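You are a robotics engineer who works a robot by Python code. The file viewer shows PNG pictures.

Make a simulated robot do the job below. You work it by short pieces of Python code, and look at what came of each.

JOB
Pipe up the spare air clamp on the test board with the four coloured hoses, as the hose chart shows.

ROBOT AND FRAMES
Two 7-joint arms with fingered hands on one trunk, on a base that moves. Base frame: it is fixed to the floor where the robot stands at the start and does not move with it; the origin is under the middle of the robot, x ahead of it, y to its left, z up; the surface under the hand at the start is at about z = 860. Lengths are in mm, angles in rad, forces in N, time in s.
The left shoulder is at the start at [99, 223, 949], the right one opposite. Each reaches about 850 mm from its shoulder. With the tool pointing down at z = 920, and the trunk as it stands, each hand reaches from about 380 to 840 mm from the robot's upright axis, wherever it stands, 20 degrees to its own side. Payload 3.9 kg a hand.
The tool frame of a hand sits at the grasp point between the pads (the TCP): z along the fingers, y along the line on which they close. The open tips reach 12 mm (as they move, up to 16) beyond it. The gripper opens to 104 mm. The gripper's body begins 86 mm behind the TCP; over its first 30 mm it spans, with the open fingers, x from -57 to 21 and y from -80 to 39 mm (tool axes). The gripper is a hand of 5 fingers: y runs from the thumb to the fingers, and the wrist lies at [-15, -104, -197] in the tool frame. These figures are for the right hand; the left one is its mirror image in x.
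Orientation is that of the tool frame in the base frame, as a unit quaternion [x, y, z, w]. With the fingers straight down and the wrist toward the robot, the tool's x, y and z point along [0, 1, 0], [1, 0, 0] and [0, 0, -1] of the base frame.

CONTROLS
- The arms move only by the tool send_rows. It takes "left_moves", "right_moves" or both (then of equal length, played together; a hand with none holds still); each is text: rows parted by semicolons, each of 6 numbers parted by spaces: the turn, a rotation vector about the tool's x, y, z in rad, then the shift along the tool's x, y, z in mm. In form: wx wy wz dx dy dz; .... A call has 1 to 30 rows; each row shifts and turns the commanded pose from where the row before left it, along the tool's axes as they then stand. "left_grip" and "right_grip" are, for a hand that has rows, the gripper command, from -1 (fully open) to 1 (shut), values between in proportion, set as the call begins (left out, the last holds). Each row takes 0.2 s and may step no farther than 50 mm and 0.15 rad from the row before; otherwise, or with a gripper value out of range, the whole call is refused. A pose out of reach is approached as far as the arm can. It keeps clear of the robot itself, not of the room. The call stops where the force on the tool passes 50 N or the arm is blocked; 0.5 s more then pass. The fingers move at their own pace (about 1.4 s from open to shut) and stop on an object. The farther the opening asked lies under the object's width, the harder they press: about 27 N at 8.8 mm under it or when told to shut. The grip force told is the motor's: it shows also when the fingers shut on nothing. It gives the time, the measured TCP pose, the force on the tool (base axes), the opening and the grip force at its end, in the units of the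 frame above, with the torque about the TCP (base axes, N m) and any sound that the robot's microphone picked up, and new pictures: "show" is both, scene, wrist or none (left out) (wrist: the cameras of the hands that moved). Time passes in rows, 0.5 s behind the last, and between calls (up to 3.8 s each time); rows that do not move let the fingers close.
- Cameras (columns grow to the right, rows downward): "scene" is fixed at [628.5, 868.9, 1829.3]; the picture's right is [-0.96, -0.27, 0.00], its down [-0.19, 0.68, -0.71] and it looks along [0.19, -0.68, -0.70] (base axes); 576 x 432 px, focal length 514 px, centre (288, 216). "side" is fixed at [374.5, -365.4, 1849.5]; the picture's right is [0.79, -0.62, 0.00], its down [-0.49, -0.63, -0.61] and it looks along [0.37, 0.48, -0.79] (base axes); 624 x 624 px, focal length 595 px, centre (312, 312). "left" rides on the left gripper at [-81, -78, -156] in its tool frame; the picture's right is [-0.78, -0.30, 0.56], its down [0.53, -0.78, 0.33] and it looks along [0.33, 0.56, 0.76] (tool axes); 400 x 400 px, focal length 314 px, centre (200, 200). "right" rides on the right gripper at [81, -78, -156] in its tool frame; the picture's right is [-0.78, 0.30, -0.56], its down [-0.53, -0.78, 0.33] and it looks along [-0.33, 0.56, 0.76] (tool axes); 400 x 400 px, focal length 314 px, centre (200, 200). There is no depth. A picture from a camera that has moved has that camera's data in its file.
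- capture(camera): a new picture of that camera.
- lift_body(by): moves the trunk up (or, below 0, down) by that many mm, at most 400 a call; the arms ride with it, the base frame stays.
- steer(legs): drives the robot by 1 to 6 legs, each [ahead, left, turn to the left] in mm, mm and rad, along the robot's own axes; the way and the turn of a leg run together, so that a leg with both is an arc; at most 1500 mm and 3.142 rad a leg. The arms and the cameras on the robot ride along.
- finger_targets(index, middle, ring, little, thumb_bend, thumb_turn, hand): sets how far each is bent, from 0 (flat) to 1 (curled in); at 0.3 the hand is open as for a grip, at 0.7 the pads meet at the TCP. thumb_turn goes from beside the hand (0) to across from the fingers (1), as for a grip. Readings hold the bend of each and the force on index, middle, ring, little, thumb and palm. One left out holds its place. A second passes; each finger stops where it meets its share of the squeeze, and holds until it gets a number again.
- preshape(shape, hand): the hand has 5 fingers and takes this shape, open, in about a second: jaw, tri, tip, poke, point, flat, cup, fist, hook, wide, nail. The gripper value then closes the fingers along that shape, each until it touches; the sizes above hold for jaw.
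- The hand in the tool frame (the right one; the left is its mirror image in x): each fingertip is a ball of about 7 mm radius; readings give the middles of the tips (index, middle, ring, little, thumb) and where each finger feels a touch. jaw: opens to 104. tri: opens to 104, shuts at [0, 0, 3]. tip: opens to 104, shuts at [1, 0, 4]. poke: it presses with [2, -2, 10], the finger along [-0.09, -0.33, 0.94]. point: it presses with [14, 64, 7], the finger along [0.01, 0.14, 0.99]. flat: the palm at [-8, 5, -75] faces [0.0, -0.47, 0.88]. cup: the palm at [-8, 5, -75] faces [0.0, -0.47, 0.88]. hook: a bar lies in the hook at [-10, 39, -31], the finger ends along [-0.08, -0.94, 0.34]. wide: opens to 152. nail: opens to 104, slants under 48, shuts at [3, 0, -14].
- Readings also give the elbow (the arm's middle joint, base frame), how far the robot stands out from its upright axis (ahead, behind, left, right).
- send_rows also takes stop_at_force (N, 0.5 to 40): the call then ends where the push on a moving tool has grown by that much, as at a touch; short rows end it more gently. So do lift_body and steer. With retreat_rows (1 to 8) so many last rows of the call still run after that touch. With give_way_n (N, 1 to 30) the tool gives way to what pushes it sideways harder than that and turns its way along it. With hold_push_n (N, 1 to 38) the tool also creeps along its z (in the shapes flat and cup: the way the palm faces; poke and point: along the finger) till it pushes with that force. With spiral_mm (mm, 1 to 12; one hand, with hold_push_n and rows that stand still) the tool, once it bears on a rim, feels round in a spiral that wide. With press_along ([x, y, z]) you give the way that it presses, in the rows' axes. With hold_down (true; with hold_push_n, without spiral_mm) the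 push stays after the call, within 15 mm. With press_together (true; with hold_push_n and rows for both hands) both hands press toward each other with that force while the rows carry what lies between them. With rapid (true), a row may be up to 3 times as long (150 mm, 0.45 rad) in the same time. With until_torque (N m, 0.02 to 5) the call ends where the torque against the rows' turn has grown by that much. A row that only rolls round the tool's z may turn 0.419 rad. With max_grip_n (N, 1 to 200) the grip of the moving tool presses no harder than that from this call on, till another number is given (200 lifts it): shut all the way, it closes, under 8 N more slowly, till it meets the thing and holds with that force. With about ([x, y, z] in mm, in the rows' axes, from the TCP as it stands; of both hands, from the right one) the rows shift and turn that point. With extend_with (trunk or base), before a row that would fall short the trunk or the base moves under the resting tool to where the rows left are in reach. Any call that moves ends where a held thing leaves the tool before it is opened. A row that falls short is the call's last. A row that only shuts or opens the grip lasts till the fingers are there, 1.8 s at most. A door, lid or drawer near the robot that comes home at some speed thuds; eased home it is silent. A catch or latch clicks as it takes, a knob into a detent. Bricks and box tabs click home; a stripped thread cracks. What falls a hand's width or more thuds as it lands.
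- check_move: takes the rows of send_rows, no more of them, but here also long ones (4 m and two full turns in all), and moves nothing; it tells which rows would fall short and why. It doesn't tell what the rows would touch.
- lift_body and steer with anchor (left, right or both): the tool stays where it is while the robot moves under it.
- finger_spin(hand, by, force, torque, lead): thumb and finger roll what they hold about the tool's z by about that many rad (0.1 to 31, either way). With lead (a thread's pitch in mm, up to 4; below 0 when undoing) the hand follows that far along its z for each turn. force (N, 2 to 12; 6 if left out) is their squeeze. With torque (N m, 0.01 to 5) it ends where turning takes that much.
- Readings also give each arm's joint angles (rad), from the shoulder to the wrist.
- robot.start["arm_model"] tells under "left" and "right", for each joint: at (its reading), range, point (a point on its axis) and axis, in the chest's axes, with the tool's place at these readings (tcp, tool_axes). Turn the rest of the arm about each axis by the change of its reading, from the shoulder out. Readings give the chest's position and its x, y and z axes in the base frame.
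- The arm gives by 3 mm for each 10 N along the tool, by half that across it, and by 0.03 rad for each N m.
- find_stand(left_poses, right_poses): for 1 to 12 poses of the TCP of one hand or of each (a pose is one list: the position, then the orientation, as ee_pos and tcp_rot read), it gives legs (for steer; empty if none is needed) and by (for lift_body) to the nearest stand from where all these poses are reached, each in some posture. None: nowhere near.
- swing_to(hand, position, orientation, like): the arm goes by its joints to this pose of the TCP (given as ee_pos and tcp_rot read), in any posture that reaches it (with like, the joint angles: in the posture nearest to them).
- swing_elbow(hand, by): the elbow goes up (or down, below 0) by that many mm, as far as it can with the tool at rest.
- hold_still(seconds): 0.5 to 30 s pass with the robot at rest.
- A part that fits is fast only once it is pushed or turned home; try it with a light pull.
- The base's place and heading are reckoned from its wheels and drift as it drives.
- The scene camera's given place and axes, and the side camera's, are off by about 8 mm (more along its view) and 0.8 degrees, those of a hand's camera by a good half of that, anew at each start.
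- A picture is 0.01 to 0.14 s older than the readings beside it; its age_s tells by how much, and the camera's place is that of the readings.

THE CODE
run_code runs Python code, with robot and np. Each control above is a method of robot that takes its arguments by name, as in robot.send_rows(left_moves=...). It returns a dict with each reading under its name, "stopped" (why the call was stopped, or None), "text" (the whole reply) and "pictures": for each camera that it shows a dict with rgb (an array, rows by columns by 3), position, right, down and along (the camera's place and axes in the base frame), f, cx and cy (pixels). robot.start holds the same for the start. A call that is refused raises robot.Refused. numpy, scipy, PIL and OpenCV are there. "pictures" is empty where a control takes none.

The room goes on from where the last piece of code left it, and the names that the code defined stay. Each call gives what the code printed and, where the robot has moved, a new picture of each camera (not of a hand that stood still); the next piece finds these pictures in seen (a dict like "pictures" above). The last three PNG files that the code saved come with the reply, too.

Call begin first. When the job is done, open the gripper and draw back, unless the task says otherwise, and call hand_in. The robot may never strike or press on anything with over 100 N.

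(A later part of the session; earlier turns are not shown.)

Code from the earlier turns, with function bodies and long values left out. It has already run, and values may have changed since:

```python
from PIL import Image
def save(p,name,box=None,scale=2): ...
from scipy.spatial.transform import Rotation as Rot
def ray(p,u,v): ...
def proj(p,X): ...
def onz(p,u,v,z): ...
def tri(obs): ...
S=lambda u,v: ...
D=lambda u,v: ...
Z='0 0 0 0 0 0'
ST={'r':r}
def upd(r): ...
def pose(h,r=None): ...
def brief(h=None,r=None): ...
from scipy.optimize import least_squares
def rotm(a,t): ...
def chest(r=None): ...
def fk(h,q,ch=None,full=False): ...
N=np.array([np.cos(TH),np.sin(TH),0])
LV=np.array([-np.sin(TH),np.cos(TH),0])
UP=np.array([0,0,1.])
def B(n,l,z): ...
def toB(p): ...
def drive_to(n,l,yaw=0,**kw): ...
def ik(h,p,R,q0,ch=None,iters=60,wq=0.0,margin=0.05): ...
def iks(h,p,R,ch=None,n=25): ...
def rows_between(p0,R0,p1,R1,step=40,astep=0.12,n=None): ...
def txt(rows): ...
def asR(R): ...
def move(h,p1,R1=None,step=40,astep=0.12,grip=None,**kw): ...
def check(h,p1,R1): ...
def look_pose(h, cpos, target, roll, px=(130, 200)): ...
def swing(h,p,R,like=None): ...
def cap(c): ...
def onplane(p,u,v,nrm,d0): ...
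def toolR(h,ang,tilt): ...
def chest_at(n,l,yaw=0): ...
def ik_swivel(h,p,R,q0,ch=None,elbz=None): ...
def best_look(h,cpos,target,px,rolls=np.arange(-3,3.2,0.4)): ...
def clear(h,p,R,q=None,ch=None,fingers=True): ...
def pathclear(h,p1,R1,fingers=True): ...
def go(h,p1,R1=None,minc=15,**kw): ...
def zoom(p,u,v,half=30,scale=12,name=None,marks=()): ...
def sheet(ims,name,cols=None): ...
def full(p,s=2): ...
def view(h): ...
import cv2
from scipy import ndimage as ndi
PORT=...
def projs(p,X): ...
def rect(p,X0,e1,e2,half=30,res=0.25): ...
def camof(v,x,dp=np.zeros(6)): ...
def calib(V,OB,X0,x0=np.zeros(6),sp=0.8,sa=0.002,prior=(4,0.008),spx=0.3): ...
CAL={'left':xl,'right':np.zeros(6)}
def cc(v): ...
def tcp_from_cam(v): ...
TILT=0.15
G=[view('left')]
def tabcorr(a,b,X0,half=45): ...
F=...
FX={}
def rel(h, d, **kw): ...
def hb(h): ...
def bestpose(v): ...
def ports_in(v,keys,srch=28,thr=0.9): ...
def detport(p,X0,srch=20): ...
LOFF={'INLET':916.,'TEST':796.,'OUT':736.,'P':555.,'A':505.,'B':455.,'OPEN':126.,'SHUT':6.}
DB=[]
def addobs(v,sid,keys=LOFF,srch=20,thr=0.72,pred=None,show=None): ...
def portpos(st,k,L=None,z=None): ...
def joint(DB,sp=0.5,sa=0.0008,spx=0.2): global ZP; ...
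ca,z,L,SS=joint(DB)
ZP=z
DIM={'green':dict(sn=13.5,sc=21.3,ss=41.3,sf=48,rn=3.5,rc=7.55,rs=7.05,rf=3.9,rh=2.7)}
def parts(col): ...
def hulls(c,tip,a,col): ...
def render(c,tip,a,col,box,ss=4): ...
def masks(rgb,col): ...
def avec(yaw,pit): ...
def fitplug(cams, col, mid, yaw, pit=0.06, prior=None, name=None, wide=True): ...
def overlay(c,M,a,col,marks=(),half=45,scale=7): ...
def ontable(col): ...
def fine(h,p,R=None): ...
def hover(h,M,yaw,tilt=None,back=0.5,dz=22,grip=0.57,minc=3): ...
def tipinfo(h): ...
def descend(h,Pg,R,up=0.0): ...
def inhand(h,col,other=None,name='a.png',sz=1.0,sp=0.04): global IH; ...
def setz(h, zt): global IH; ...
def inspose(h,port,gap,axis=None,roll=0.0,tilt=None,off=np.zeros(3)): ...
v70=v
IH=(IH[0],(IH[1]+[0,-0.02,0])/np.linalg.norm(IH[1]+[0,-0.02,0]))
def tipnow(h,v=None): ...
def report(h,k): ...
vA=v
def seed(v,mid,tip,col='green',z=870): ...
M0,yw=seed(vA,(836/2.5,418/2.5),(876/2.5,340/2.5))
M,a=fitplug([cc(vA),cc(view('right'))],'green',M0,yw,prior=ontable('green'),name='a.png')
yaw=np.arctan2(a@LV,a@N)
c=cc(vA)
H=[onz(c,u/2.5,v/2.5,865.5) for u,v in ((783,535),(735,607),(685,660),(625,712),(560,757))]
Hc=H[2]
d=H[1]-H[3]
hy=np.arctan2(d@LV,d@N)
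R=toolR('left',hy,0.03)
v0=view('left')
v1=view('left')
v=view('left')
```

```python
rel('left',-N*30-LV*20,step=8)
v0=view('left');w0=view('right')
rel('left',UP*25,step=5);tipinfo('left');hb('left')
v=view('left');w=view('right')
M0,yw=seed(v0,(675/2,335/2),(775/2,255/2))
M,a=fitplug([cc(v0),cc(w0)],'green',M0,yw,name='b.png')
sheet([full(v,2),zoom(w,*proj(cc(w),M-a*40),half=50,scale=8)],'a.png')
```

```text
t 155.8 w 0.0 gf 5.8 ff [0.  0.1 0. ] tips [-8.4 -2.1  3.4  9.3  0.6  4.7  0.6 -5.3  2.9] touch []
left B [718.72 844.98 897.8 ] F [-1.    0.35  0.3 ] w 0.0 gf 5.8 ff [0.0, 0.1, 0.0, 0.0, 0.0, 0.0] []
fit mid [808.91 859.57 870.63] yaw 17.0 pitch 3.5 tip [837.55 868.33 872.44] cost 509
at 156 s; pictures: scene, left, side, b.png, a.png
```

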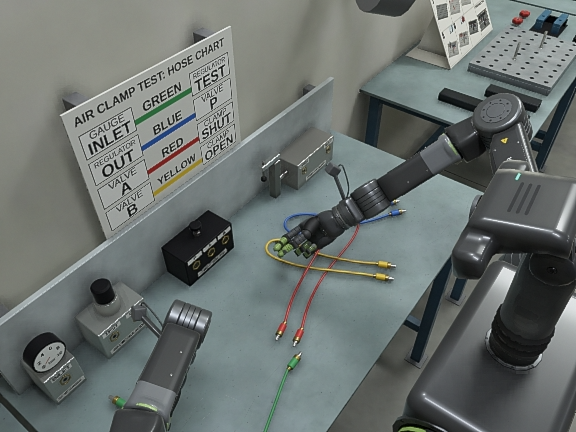

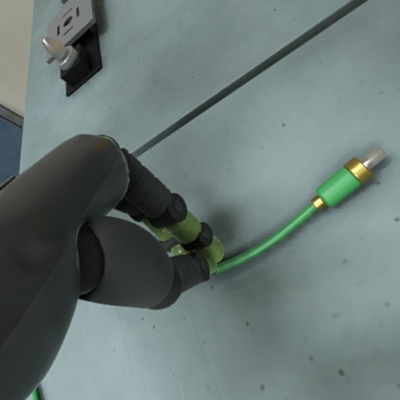

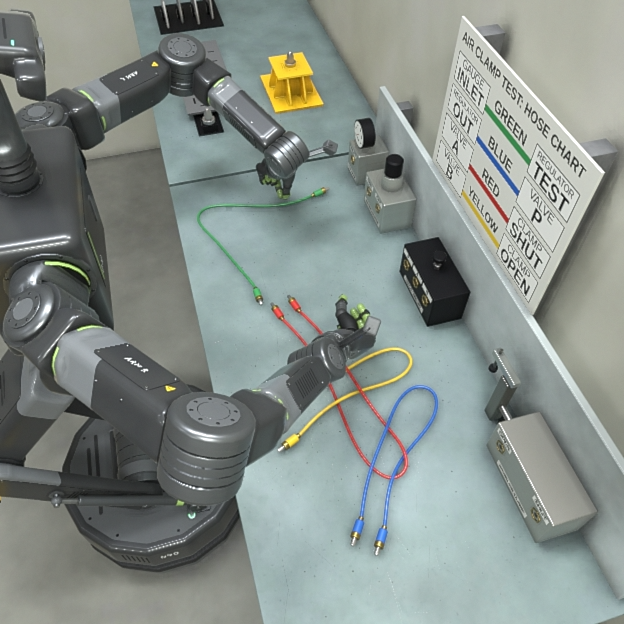

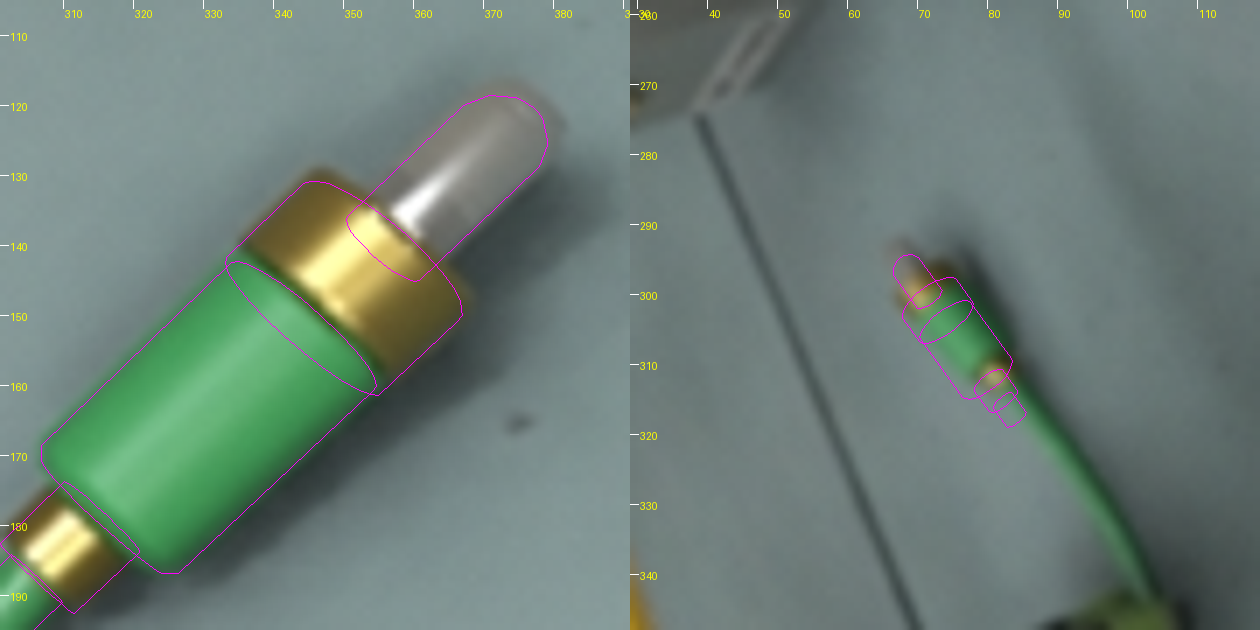

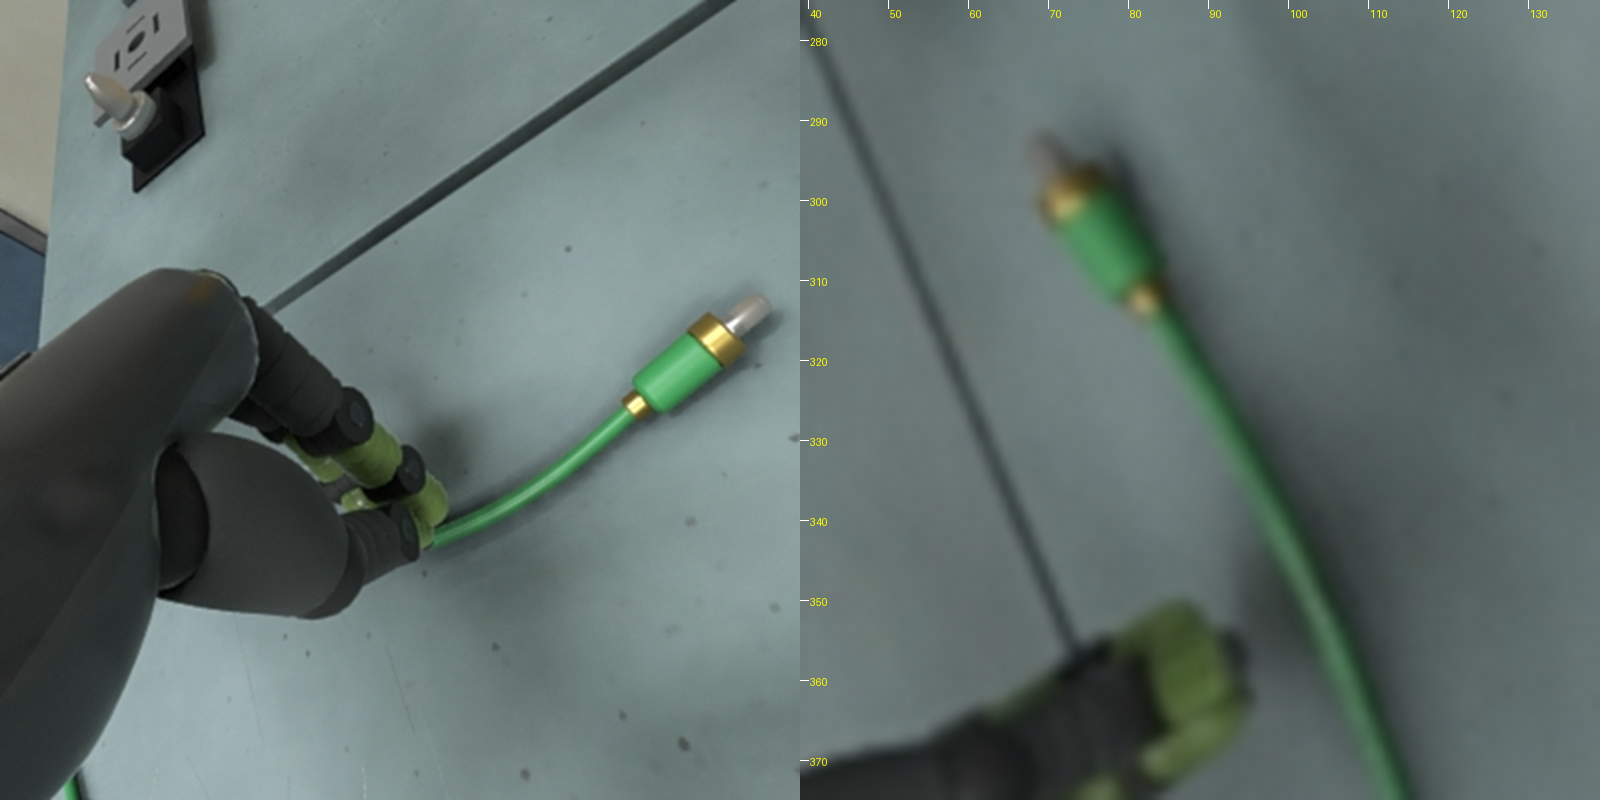

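```python
def specks(v):
    f=v['rgb'].astype(np.float32);g=f.mean(2)
    bg=cv2.medianBlur(v['rgb'],15).astype(np.float32);bgg=bg.mean(2)
    tab=((bg[...,1]-bg[...,0])/bgg>0.05)&((bg[...,1]-bg[...,0])/bgg<0.22)&(np.abs(bg[...,1]-bg[...,2])/bgg<0.07)&(bgg>70)
    bad=(np.abs(ndi.gaussian_filter(g,2.5)-bgg)>7)|~tab
    ok=~ndi.binary_dilation(bad,iterations=5)
    d=(ndi.gaussian_filter(g,3.0)-ndi.gaussian_filter(g,1.0))/bgg
    mx=(d==ndi.maximum_filter(d,9))&(d>0.035)&ok;out=[]
    for i,j in zip(*np.nonzero(mx)):
        if min(i,j)<5 or max(i,j)>394:continue
        dy=0.5*(d[i-1,j]-d[i+1,j])/(d[i-1,j]-2*d[i,j]+d[i+1,j]);dx=0.5*(d[i,j-1]-d[i,j+1])/(d[i,j-1]-2*d[i,j]+d[i,j+1])
        out.append((j+0.5+dx,i+0.5+dy))
    return np.array(out).reshape(-1,2)
for u in (vA,v70,v0,v): addobs(u,2,['INLET','TEST','OUT'],srch=8,thr=0.9)
for cp,tg,roll,px in [((700,330,1080),(760,520,860),1.6,(100,200)),((640,380,1070),(780,450,860),1.2,(100,200)),((760,300,1090),(800,480,860),2.2,(100,200))]:
    p,R=look_pose('right',B(*cp),B(*tg),roll,px)
    c=pathclear('right',p,R);t=check('right',p,R).split('\n')[0];print(toB(p),c,t)
    if c[0]<15 or 'every row' not in t: continue
    go('right',p,R);addobs(view('right'),2,srch=8,thr=0.8)
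def toW(st,X):  # odometry -> board frame of that stand
    b=toB(X);dn,dl=b[0]-908-st[0],b[1]-484-st[1];c_,s_=np.cos(st[2]),np.sin(st[2]);return np.array([908+c_*dn+s_*dl,484-s_*dn+c_*dl])
def fromW(st,w,z):
    dn,dl=w[0]-908,w[1]-484;c_,s_=np.cos(st[2]),np.sin(st[2]);return B(908+st[0]+c_*dn-s_*dl,484+st[1]+s_*dn+c_*dl,z)
allp=[]
for i,(u,sid,o) in enumerate(DB):
    c=cc(u)
    for uv in specks(u):
        X=onz(c,*uv,861.3);w_=toW(SS[sid],X)
        if 470<w_[0]<905 and w_[1]<960 and np.linalg.norm(X-c['position'])<420: allp.append((i,uv,w_))
from scipy.cluster.hierarchy import fclusterdata
lab=fclusterdata(np.array([a_[2] for a_ in allp]),3.5,criterion='distance',method='complete')
TR=[]
for l in set(lab):
    m=[allp[i] for i in np.nonzero(lab==l)[0]]
    if len(m)>=3 and len({x[0] for x in m})==len(m):TR.append(m)
print(len(allp),len(TR),sum(len(m) for m in TR),[sum(any(x[0]==i for x in m) for m in TR) for i in range(len(DB))],[d[0]['h'][0] for d in DB])
```

```text
[689.16 417.9  909.31] (18, 'h3', 'table') right hand would fall short: row 1, 2, 3, 4 (row 1: joint 3 at its end (1 is at the shoulder); short by 6.0 mm and 0.035 rad; another posture of the arm reaches the last pose; with extend_with the robot looks for a place from which the rows are in reach)
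[684.38 416.28 886.44] (6, 'h3', 'table') every row is in reach
[720.46 404.91 933.76] (45, 'h1', 'table') right hand would fall short: row 1, 2, 3, 4, 5 (row 1: joint 3 at its end (1 is at the shoulder); short by 7.0 mm and 0.07 rad; another posture of the arm reaches the last pose; with extend_with the robot looks for a place from which the rows are in reach)
271 38 146 [10, 5, 6, 5, 0, 8, 13, 4, 13, 12, 14, 2, 1, 2, 2, 2, 2, 11, 9, 5, 9, 11] ['l', 'l', 'l', 'l', 'l', 'l', 'l', 'l', 'l', 'l', 'l', 'r', 'r', 'r', 'r', 'r', 'r', 'l', 'l', 'l', 'l', 'l']
at 157 s; pictures: scene, side
```

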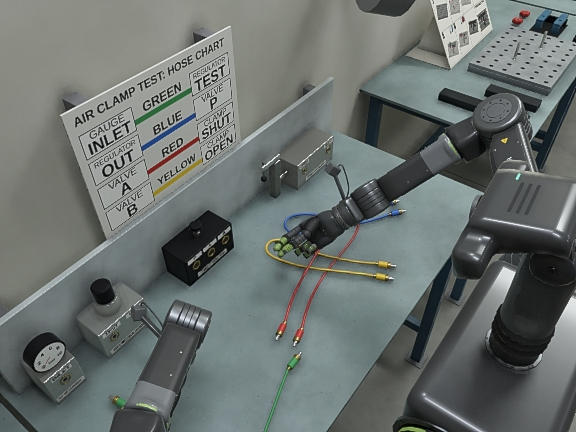

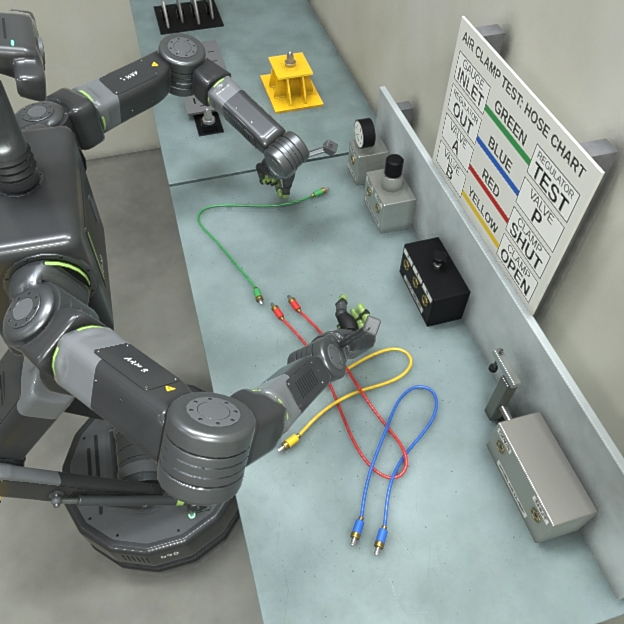

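```python
def joint2(zt_sd=0.4,sp=0.5,sa=0.001,spx=0.25):
    sids=sorted({d[1] for d in DB});ks=[k for k in LOFF if k!='OUT'];nv=len(DB);nt=len(TR)
    ti=np.array([j for j,m in enumerate(TR) for x in m]);vi=np.array([x[0] for m in TR for x in m]);uvs=np.array([x[1] for m in TR for x in m])
    pv=[(i,k,uv) for i,d in enumerate(DB) for k,uv in d[2].items()]
    RC=np.array([np.array([d[0]['right'],d[0]['down'],d[0]['along']]).T for d in DB]);PC=np.array([d[0]['position'] for d in DB]);hi=np.array([d[0]['h']=='right' for d in DB])*1;si=np.array([sids.index(d[1]) for d in DB])
    VI=np.r_[vi,[p_[0] for p_ in pv]];UV=np.vstack([uvs,[p_[2] for p_ in pv]]);b=14+len(ks)
    def un(x):
        L=dict(LOFF);L.update({k:x[14+i] for i,k in enumerate(ks)});b2=b+3*len(sids)
        return x[:12].reshape(2,6),x[12],x[13],L,x[b:b2].reshape(-1,3),x[b2:b2+6*nv].reshape(-1,6),x[b2+6*nv:].reshape(-1,2)
    def f(x):
        ca,z,zt,L,S_,dp,W=un(x)
        Rc=Rot.from_rotvec(dp[:,3:]).as_matrix()@RC@Rot.from_rotvec(ca[hi,3:]).as_matrix();Pc=PC+np.einsum('nij,nj->ni',RC,ca[hi,:3])+dp[:,:3]
        w=np.vstack([W[ti],[[908,L[p_[1]]-16] for p_ in pv]]);zz=np.r_[np.full(len(ti),zt),np.full(len(pv),z)];st=S_[si[VI]]
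        dn,dl=w[:,0]-908,w[:,1]-484;c_,s_=np.cos(st[:,2]),np.sin(st[:,2])
        X=np.outer(908+st[:,0]+c_*dn-s_*dl,N)+np.outer(484+st[:,1]+s_*dn+c_*dl,LV)+np.outer(zz,UP)
        d=np.einsum('nji,nj->ni',Rc[VI],X-Pc[VI]);res=(200+314*d[:,:2]/d[:,2:]-UV)/spx
        return np.r_[res.ravel(),(dp[:,:3]/sp).ravel(),(dp[:,3:]/sa).ravel(),(ca[:,:3]/2.5).ravel(),(ca[:,3:]/0.005).ravel(),[(L[k]-LOFF[k])/5 for k in ks],S_[:,2]/0.02,(zt-860.2)/zt_sd]
    x0=np.r_[CAL['left'],CAL['right'],ZP,861,[LOFF[k] for k in ks],np.concatenate([SS[s] for s in sids]),np.zeros(6*nv),np.concatenate([np.mean([x[2] for x in m],0) for m in TR])]
    s=least_squares(f,x0,x_scale='jac',loss='soft_l1',f_scale=2,max_nfev=25)
    sd=np.sqrt(np.diag(np.linalg.inv(s.jac.T@s.jac)));ca,z,zt,L,S_,dp,W=un(s.x)
    print('cost',2*s.cost,'nobs',len(UV),'med res',np.median(np.abs(s.fun[:2*len(UV)]))*spx,'pose noise',dp[:,:3].std(0),dp[:,3:].std(0)*1000)
    for j,h in enumerate(('left','right')):print(h,ca[j,:3],np.degrees(ca[j,3:]),'sd',sd[6*j:6*j+3],np.degrees(sd[6*j+3:6*j+6]))
    print('zport',z,sd[12],'ztable',zt,sd[13],{k:round(float(v),1) for k,v in L.items()});print(dict(zip(sids,S_*[1,1,57.3])))
    return {'left':ca[0],'right':ca[1]},z,zt,L,dict(zip(sids,S_))
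o1=joint2(zt_sd=10);o2=joint2(zt_sd=0.4)
```

```text
cost 108.30961835087096 nobs 197 med res 0.04652731613430916 pose noise [0.35 0.39 0.48] [0.33 0.28 0.61]
left [ 1.55  2.34 -1.5 ] [ 0.06  0.1  -0.2 ] sd [0.49 0.4  0.62] [0.06 0.07 0.06]
right [ 1.03  2.91 -6.65] [-0.09  0.51  0.04] sd [0.97 0.9  1.08] [0.14 0.16 0.1 ]
zport 914.2388118261407 0.5972483986246644 ztable 859.3017591702301 0.6340220227255582 {'INLET': 916.2, 'TEST': 796.1, 'OUT': 736.0, 'P': 556.5, 'A': 506.6, 'B': 456.7, 'OPEN': 126.0, 'SHUT': 6.0}
{0: array([0.84, 2.86, 0.03]), 1: array([-0.59,  2.8 ,  0.04]), 2: array([-0.22, -0.69, -0.14])}
cost 109.72316725424504 nobs 197 med res 0.046160701844172536 pose noise [0.36 0.37 0.5 ] [0.33 0.28 0.61]
left [ 1.29  2.38 -1.92] [ 0.07  0.11 -0.17] sd [0.44 0.39 0.53] [0.06 0.07 0.06]
right [ 1.12  3.22 -7.18] [-0.1   0.51  0.07] sd [0.97 0.86 0.99] [0.14 0.16 0.09]
zport 914.7972154679769 0.3837224987028349 ztable 859.9376359669457 0.35915532396673794 {'INLET': 916.1, 'TEST': 796.1, 'OUT': 736.0, 'P': 556.4, 'A': 506.5, 'B': 456.6, 'OPEN': 126.0, 'SHUT': 6.0}
{0: array([ 0.21,  2.89, -0.01]), 1: array([-1.03,  2.72, -0.02]), 2: array([-0.7 , -0.9 , -0.19])}
at 157 s; pictures: none, as the robot has not moved
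```

```python
CAL.update(o2[0]);ZP=914.9;ZT=860.0;LOFF.update(o2[3]);SS=o2[4]
for k in LOFF:PORT[k]=portpos(SS[2],k)
AX=avec(SS[2][2],0)
for k,o in F.items():
    X,e=tri([(cc(G[i]),*o[i]) for i in range(3)]);FX[k]=X;print(k,toB(X),e,np.linalg.norm(X-FX['tip']))
c=cc(v0);X=onz(c,335,165,867.8)
e1=avec(np.radians(17),0);e2=np.cross(e1,UP)
im,g=rect(c,X,e1,e2,35,0.07)
from PIL import ImageDraw
im=Image.fromarray(im).crop((0,300,1000,700));d=ImageDraw.Draw(im)
for t in range(-35,36,5): d.line([((t+35)/0.07,0),((t+35)/0.07,10)],fill='white');d.text(((t+35)/0.07,12),str(t),fill='yellow')
for t in range(-10,11,5): d.line([(0,t/0.07+200),(10,t/0.07+200)],fill='white');d.text((12,t/0.07+196),str(t),fill='yellow')
im.save('a.png');print(toB(X),toB(c['position']))
```

```text
tip [547.94 353.68 877.05] [0.5, 0.2, 0.3] 0.0
cf [547.63 367.09 874.47] [0.2, 0.1, 0.2] 13.655845448466035
cr [546.44 374.41 874.32] [0.2, 0.1, 0.2] 20.95614059134028
sr [543.56 394.33 872.92] [0.2, 0.3, 0.3] 41.08468980722098
fr [543.31 401.24 870.91] [0.3, 0.2, 0.2] 48.174354994844414
[810.35 858.92 867.8 ] [ 798.48  769.58 1031.66]
at 157 s; pictures: a.png
```

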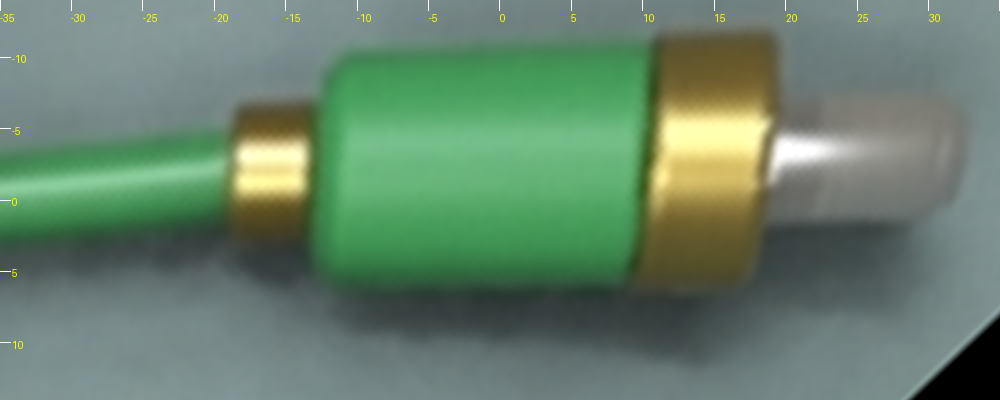

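```python
for k in DIM: DIM[k]=dict(sn=14,sc=22,ss=44,sf=50,rn=3.9,rc=7.85,rs=7.25,rf=4.2,rh=2.65)
def ontable(col): return lambda M,a:8*((M[2]-ZT-DIM[col]['rs']-0.8)/0.5)**2+8*((a[2]-0.06)/0.04)**2
M1,a1=fitplug([cc(v0),cc(w0)],'green',B(809,859,868),np.radians(17),prior=ontable('green'),name='b.png')
p=B(680,150,1060);R=toolR('right',np.radians(90),0.0)
q,ok=ik('right',p,R,[1.3,0.9,-1.3,1.9,0.9,-1.3,0.9]);print(q,ok)
rel('right',UP*60-LV*60)
try: swing('right',p,R,q)
except robot.Refused as e: print(e)
brief('right')
go('left',B(700,800,960),grip=0.57)
R=toolR('left',np.radians(-72),TILT);print(check('left',B(620,600,940),R))
go('left',B(615,640,935),R);vB=view('left');save(vB,'a.png',None,2.5)
```

```text
fit mid [810.41 860.97 868.08] yaw 17.4 pitch 3.4 tip [838.99 869.92 869.85] cost 486
[ 1.4   1.51 -1.11  1.94  1.38 -1.23  0.45] True
right p [ 687.5 -113.1 1060.4] F [0.4, 0.5, 0.2] T [0.01, -0.03, 0.01] w 26.3 gf 0.0 q [ 1.41  1.51 -1.12  1.95  1.38 -1.22  0.45] elb [286.9, -83.9, 1183.7]
  t 165.2 stopped None base [443.1, 445.3, -0.387] chest [426.7, 454.3, 1183.2] []
every row is in reach
left fingertips at the last pose, as now bent (base frame): [[816.0, 317.0, 936.0], [817.0, 335.0, 934.0], [794.0, 361.0, 990.0], [794.0, 374.0, 995.0], [780.0, 328.0, 936.0]]
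at 170 s; pictures: scene, right, left, side, b.png, a.png
```

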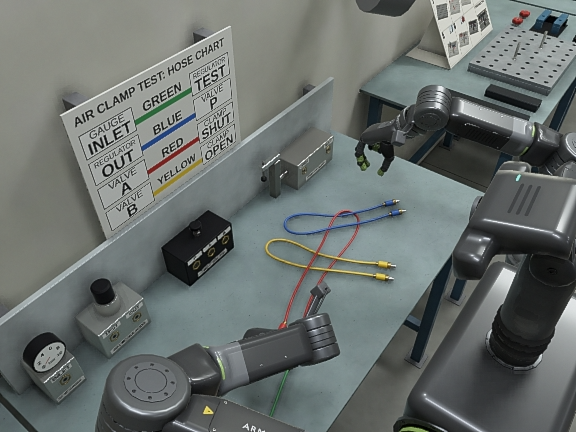

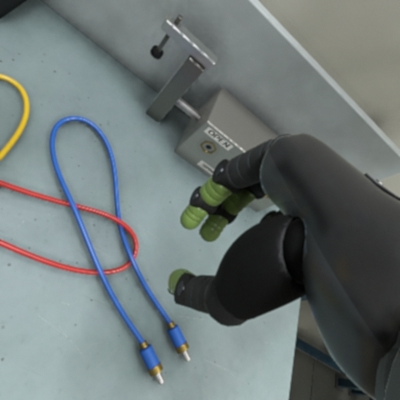

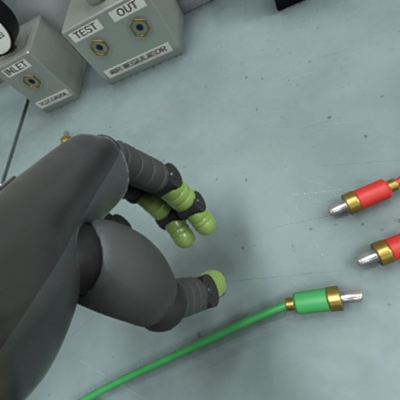

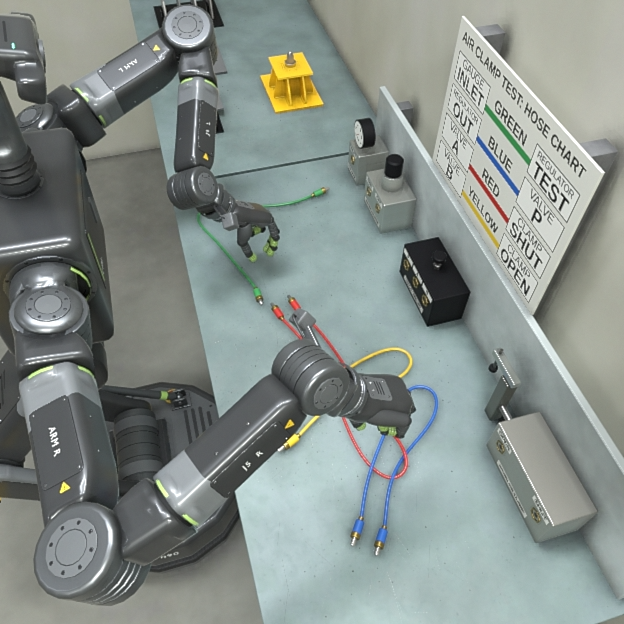

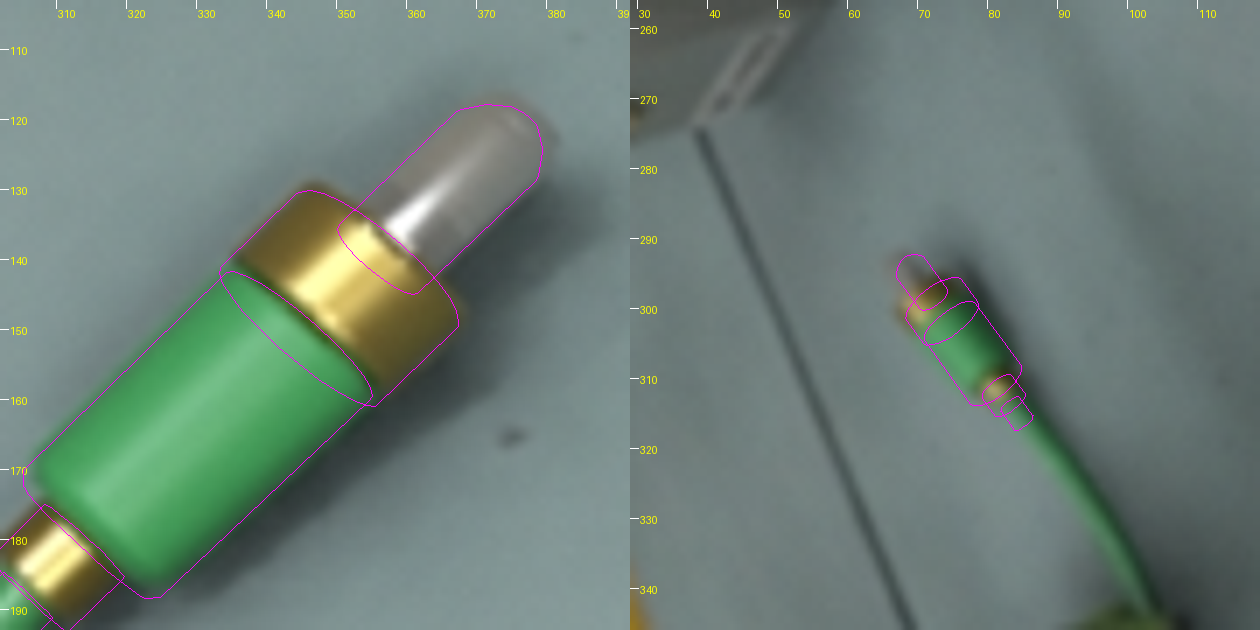

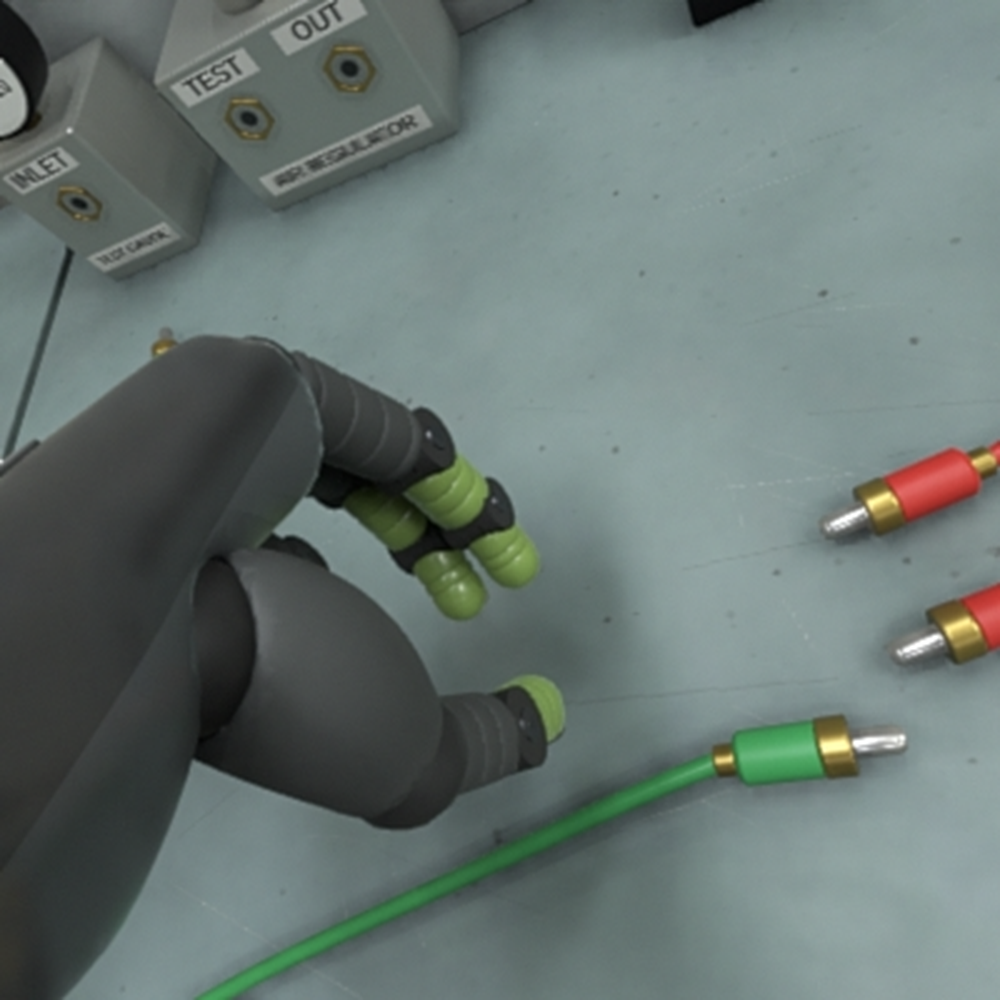

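```python
for k in DIM: DIM[k].update(ss=43.3,sf=49.5)
def seed(v,mid,tip,col='green',z=868):
    c=cc(v);M0=onz(c,*mid,z);T0=onz(c,*tip,z+1);return M0,np.arctan2((T0-M0)@LV,(T0-M0)@N)
yawof=lambda a:np.arctan2(a@LV,a@N)
M0,yw=seed(vB,(785/2.5,752/2.5),(905/2.5,740/2.5))
M,a=fitplug([cc(vB)],'green',M0,yw,prior=ontable('green'))
go('left',B(640,500,930),toolR('left',np.radians(-80),TILT));vC=view('left')
def topview(vs,n0,n1,l0,l1,z=862.7,res=0.4,name='a.png',marks=()):
    from PIL import ImageDraw
    ims=[]
    for v in vs:
        c=cc(v) if 'h' in v else v
        ls=np.arange(l1,l0,-res);ns=np.arange(n1,n0,-res);Lg,Ng=np.meshgrid(ls,ns)
        uv=projs(c,Ng[...,None]*N+Lg[...,None]*LV+z*UP)-0.5
        im=Image.fromarray(cv2.remap(c['rgb'],uv[...,0].astype(np.float32),uv[...,1].astype(np.float32),cv2.INTER_CUBIC));d=ImageDraw.Draw(im)
        st=20 if res<0.45 else 50
        for l in range(-(-int(l0)//st)*st,int(l1),st):
            d.text(((l1-l)/res-8,2),str(l),fill='yellow')
            for n in range(-(-int(n0)//st)*st,int(n1),st): x,y=(l1-l)/res,(n1-n)/res;d.ellipse([x-1,y-1,x+1,y+1],fill='white')
        for n in range(-(-int(n0)//st)*st,int(n1),st): d.text((2,(n1-n)/res-5),str(n),fill='yellow')
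        for m in marks: b=toB(m);x,y=(l1-b[1])/res,(n1-b[0])/res;d.ellipse([x-3,y-3,x+3,y+3],outline='magenta')
        ims.append(im)
    if name:sheet(ims,name)
    return ims
topview([vC],580,780,360,600,res=0.3)
```

```text
fit mid [592.15 585.11 868.04] yaw -86.9 pitch 2.9 tip [593.78 555.19 869.54] cost 261
at 171 s; pictures: scene, left, side, a.png
```

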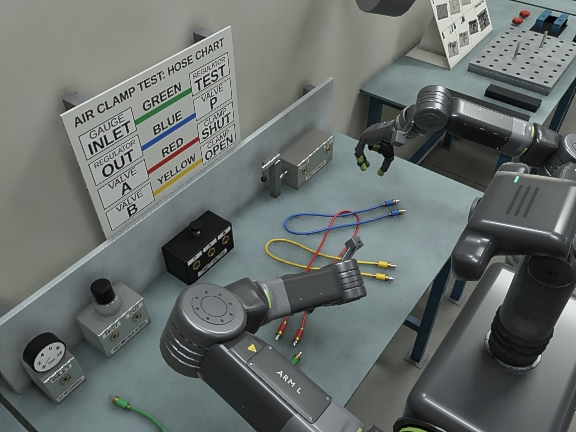

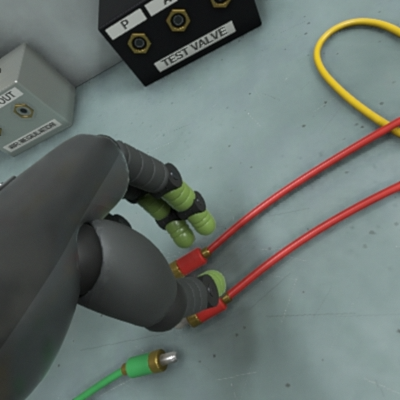

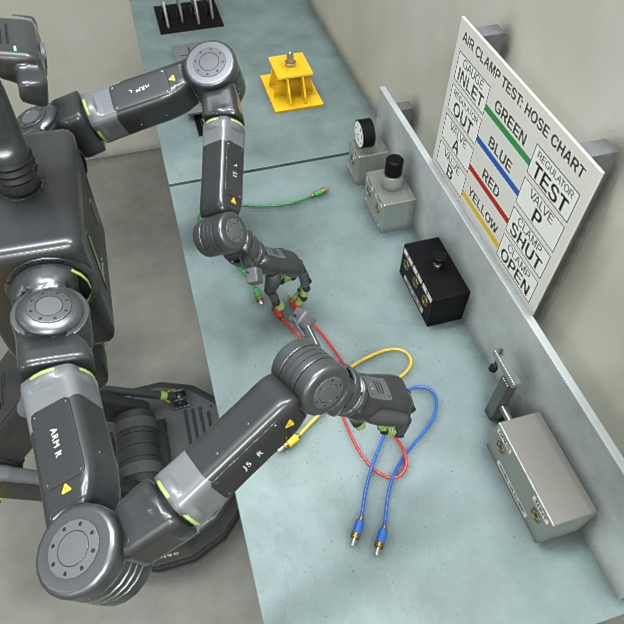

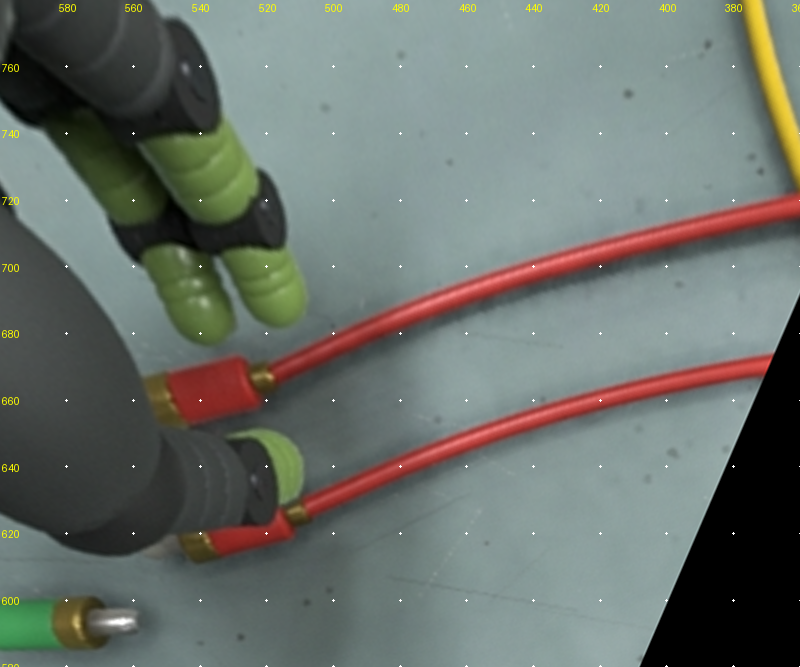

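```python
def pick(h,col,M,a,tilt=0.1,force=9,back=1.5,name=None,extra=(),grip=0.55):
    global IH
    yaw=yawof(a)
    Pg,R=hover(h,M,yaw,tilt,back,grip=grip)
    v=view(h);M,a=fitplug([cc(v)]+[cc(e) for e in extra],col,M,yaw,prior=ontable(col),wide=False);yaw=yawof(a)
    descend(h,M-avec(yaw,0)*back,toolR(h,yaw,tilt))
    v1=view(h)
    upd(robot.send_rows(**{h+'_moves':';'.join([Z]*4),h+'_grip':1.0},max_grip_n=force));tipinfo(h)
    v2=view(h);M2,a2=fitplug([cc(v2)],col,M,yaw,prior=ontable(col),wide=False)
    pp,RR=bestpose(v2);IH=(RR.inv().apply(M2-pp),RR.inv().apply(a2));print('in tool',IH[0],IH[1]*100)
    if name:sheet([overlay(cc(v),M,a,col,scale=6),overlay(cc(v1),M,a,col,scale=6),overlay(cc(v2),M2,a2,col,scale=6)],name)
    return M2,a2
M,a=pick('left','green',M,a,extra=[vB,vC],name='a.png')
rel('left',UP*22,step=6);tipinfo('left')
R=toolR('left',np.radians(-88),0.15)
p=B(651,449,890)-Rot.from_matrix(R).apply(IH[0]*[1,1,0])
go('left',p+UP*6,R,step=15,minc=0);tipinfo('left')
fine('left',p-UP*7,R)
v=view('left');print(toB(bestpose(v)[0]));hb('left');zoom(v,205,255,half=60,scale=7,name='b.png')
```

```text
fit mid [592.18 584.88 867.9 ] yaw -86.6 pitch 1.3 tip [593.96 554.94 868.58] cost 669
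STOPPED stopped in row 6 (left hand): the force on the tool changed by as much as was asked; the commanded pose now lies on the row's line, as far along as the tool got
down at [592.7  586.6  872.56] want [592.1  586.37 867.9 ]
left B [591.17 586.99 873.3 ] F [ 0.41 -0.48  0.6 ] w 22.9 gf 0.1 ff [0.0, 0.1, 0.0, 0.0, 0.0, 0.0] []
t 176.9 w 11.6 gf 9.5 ff [4.3 4.1 8.3] tips [ -9.5  13.    3.7   8.5  13.4   4.3  -0.3 -12.8   3. ] touch [[-9.6, 8.0, 4.9], [9.5, 7.4, 3.2], [-0.8, -6.7, 3.8]]
fit mid [592.48 585.03 868.04] yaw -87.8 pitch 2.9 tip [593.61 555.09 869.57] cost 170
in tool [-1.09 -0.33  4.69] [-99.9   -1.48   4.16]
t 178.1 w 11.2 gf 9.0 ff [4.1 4.  7.9] tips [ -9.   12.2   4.3   8.5  13.4   4.3  -0.3 -12.8   3. ] touch [[-10.6, 7.7, 4.3], [8.7, 7.7, 3.5], [0.9, -7.3, 4.0]]
t 180.9 w 11.2 gf 8.8 ff [4.  4.  7.8] tips [ -9.   12.2   4.3   8.5  13.4   4.3   0.  -11.9   2.7] touch [[-9.2, 7.9, 4.5], [9.4, 8.0, 4.5], [0.0, -7.2, 4.0]]
[651.85 451.08 883.08]
left B [651.03 451.21 882.3 ] F [ 0.98 -0.04 -0.3 ] w 10.0 gf 9.1 ff [3.6, 3.8, 0.1, 0.1, 7.5, 0.0] []
at 182 s; pictures: scene, left, side, a.png, b.png
```

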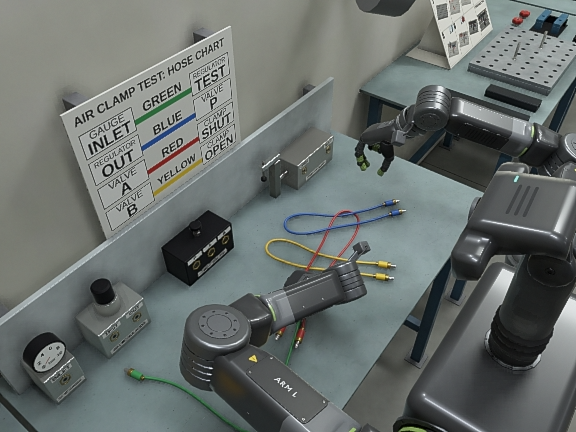

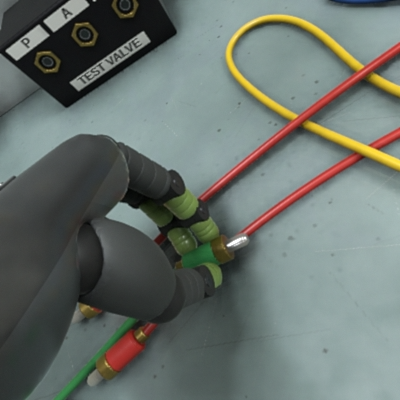

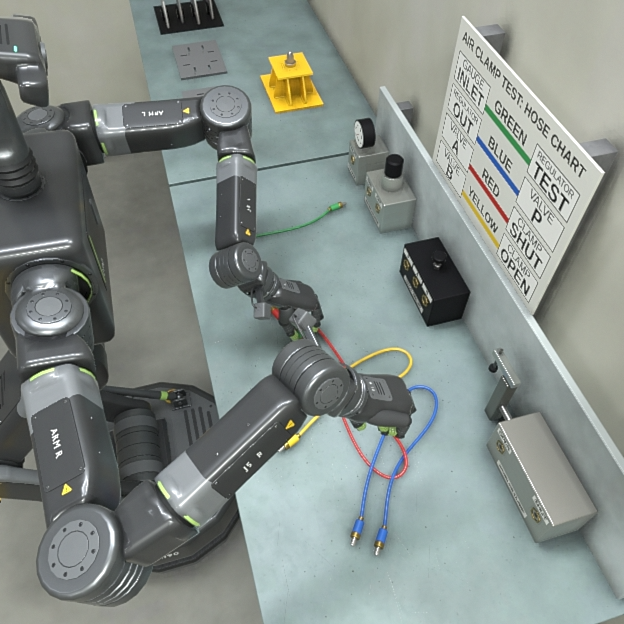

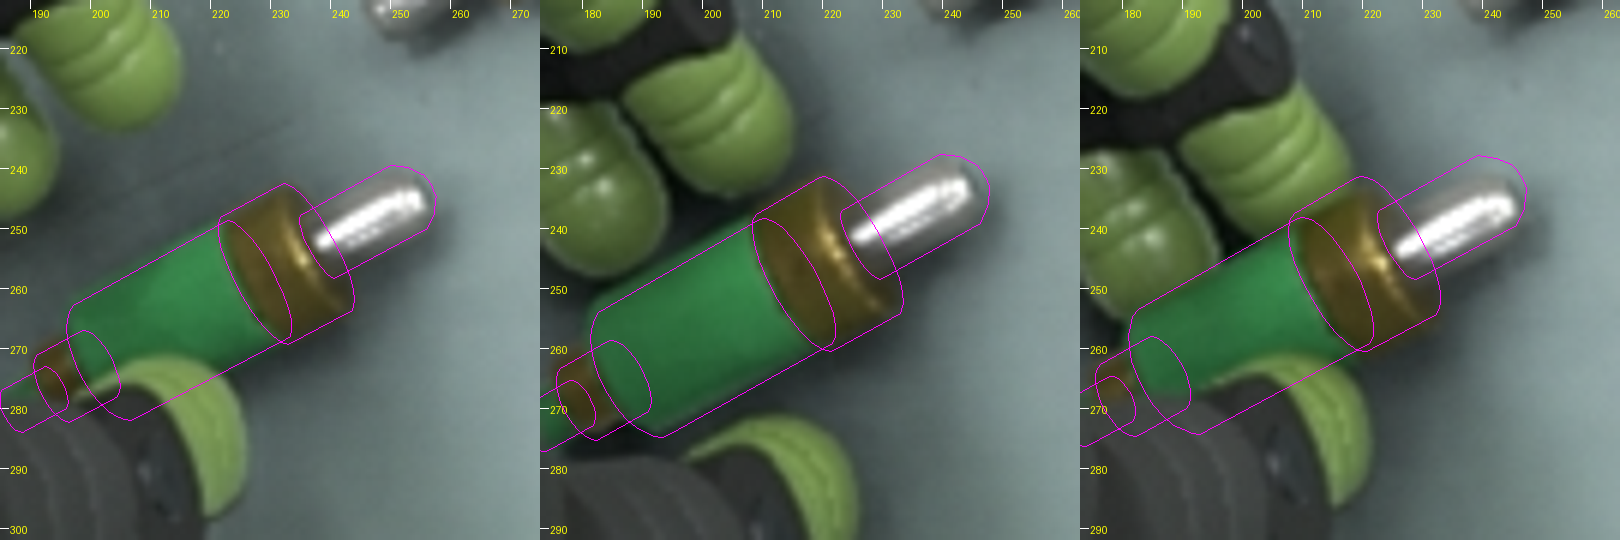

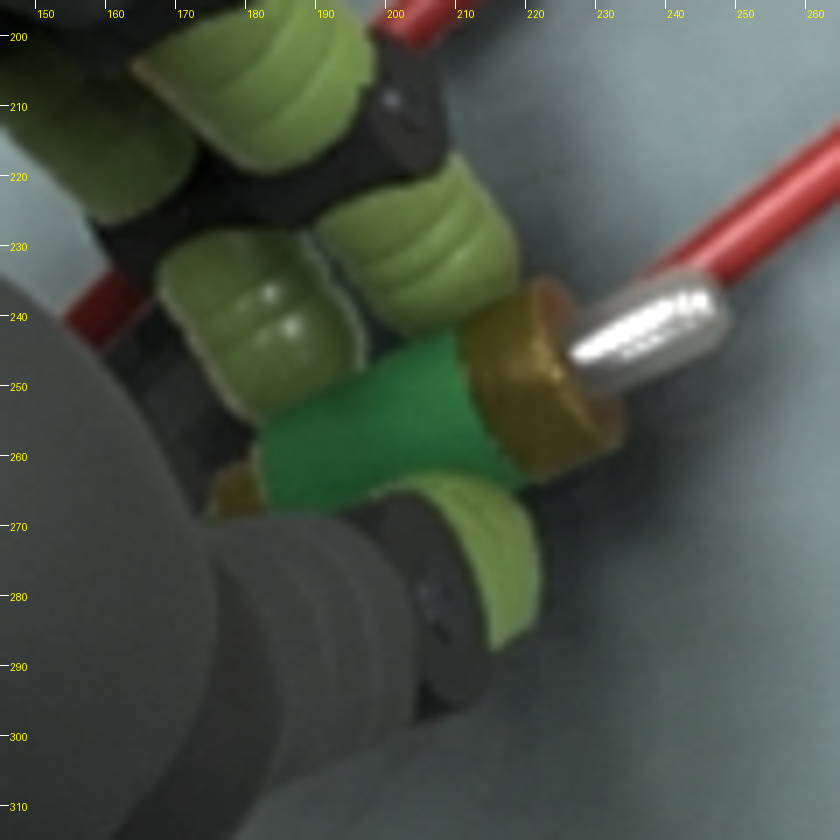

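```python
def snap(h,scale=6): return zoom(view(h),205 if h=='left' else 195,255,half=45,scale=scale)
ims=[]
rel('left',-UP*5.8,step=2);tipinfo('left');hb('left');ims.append(snap('left'))
upd(robot.send_rows(left_moves=';'.join([Z]*2),left_grip=1.0,max_grip_n=3));tipinfo('left')
rel('left',-UP*4.2,step=1);tipinfo('left');hb('left');ims.append(snap('left'))
upd(robot.send_rows(left_moves=';'.join([Z]*3),left_grip=1.0,max_grip_n=10));tipinfo('left');hb('left');ims.append(snap('left'))
sheet(ims,'a.png')
```

```text
t 186.7 w 10.0 gf 9.0 ff [4.4 3.9 8.3] tips [ -8.9  12.1   4.    8.1  12.    4.2  -0.1 -12.9   3.8] touch [[-9.7, 7.7, 4.8], [8.4, 7.0, 3.8], [-0.9, -7.4, 3.9]]
left B [651.9  451.45 879.  ] F [-0.09 -0.04 -0.2 ] w 10.0 gf 9.0 ff [4.4, 3.9, 0.1, 0.1, 8.3, 0.0] []
t 187.7 w 10.7 gf 3.2 ff [2.4 1.6 4.3] tips [ -8.9  12.1   4.    9.3  11.7   2.4  -0.9 -13.7   2.9] touch [[-9.6, 6.9, 5.4], [9.7, 6.5, 3.3], [-0.5, -8.4, 3.9]]
t 189.0 w 11.3 gf 3.0 ff [2.9 1.8 2.8] tips [ -9.7  12.7   3.5   8.9  12.5   2.2  -0.9 -13.7   2.9] touch [[-10.3, 7.7, 4.0], [9.3, 8.0, 4.5], [-0.6, -7.2, 3.6]]
left B [652.28 451.06 874.2 ] F [0.32 1.63 2.6 ] w 11.3 gf 3.0 ff [2.9, 1.8, 0.1, 0.0, 2.8, 0.1] []
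t 190.0 w 10.2 gf 10.5 ff [4.9 4.6 7.5] tips [ -8.1  11.8   3.8   7.5  13.    4.4  -0.6 -12.7   3.3] touch [[-8.7, 7.6, 4.0], [8.7, 7.2, 4.0], [-0.3, -7.0, 2.6]]
left B [651.89 450.69 874.  ] F [0.63 0.72 2.91] w 10.2 gf 10.5 ff [4.9, 4.6, 0.0, 0.0, 7.5, 0.0] []
at 190 s; pictures: scene, left, side, a.png
```

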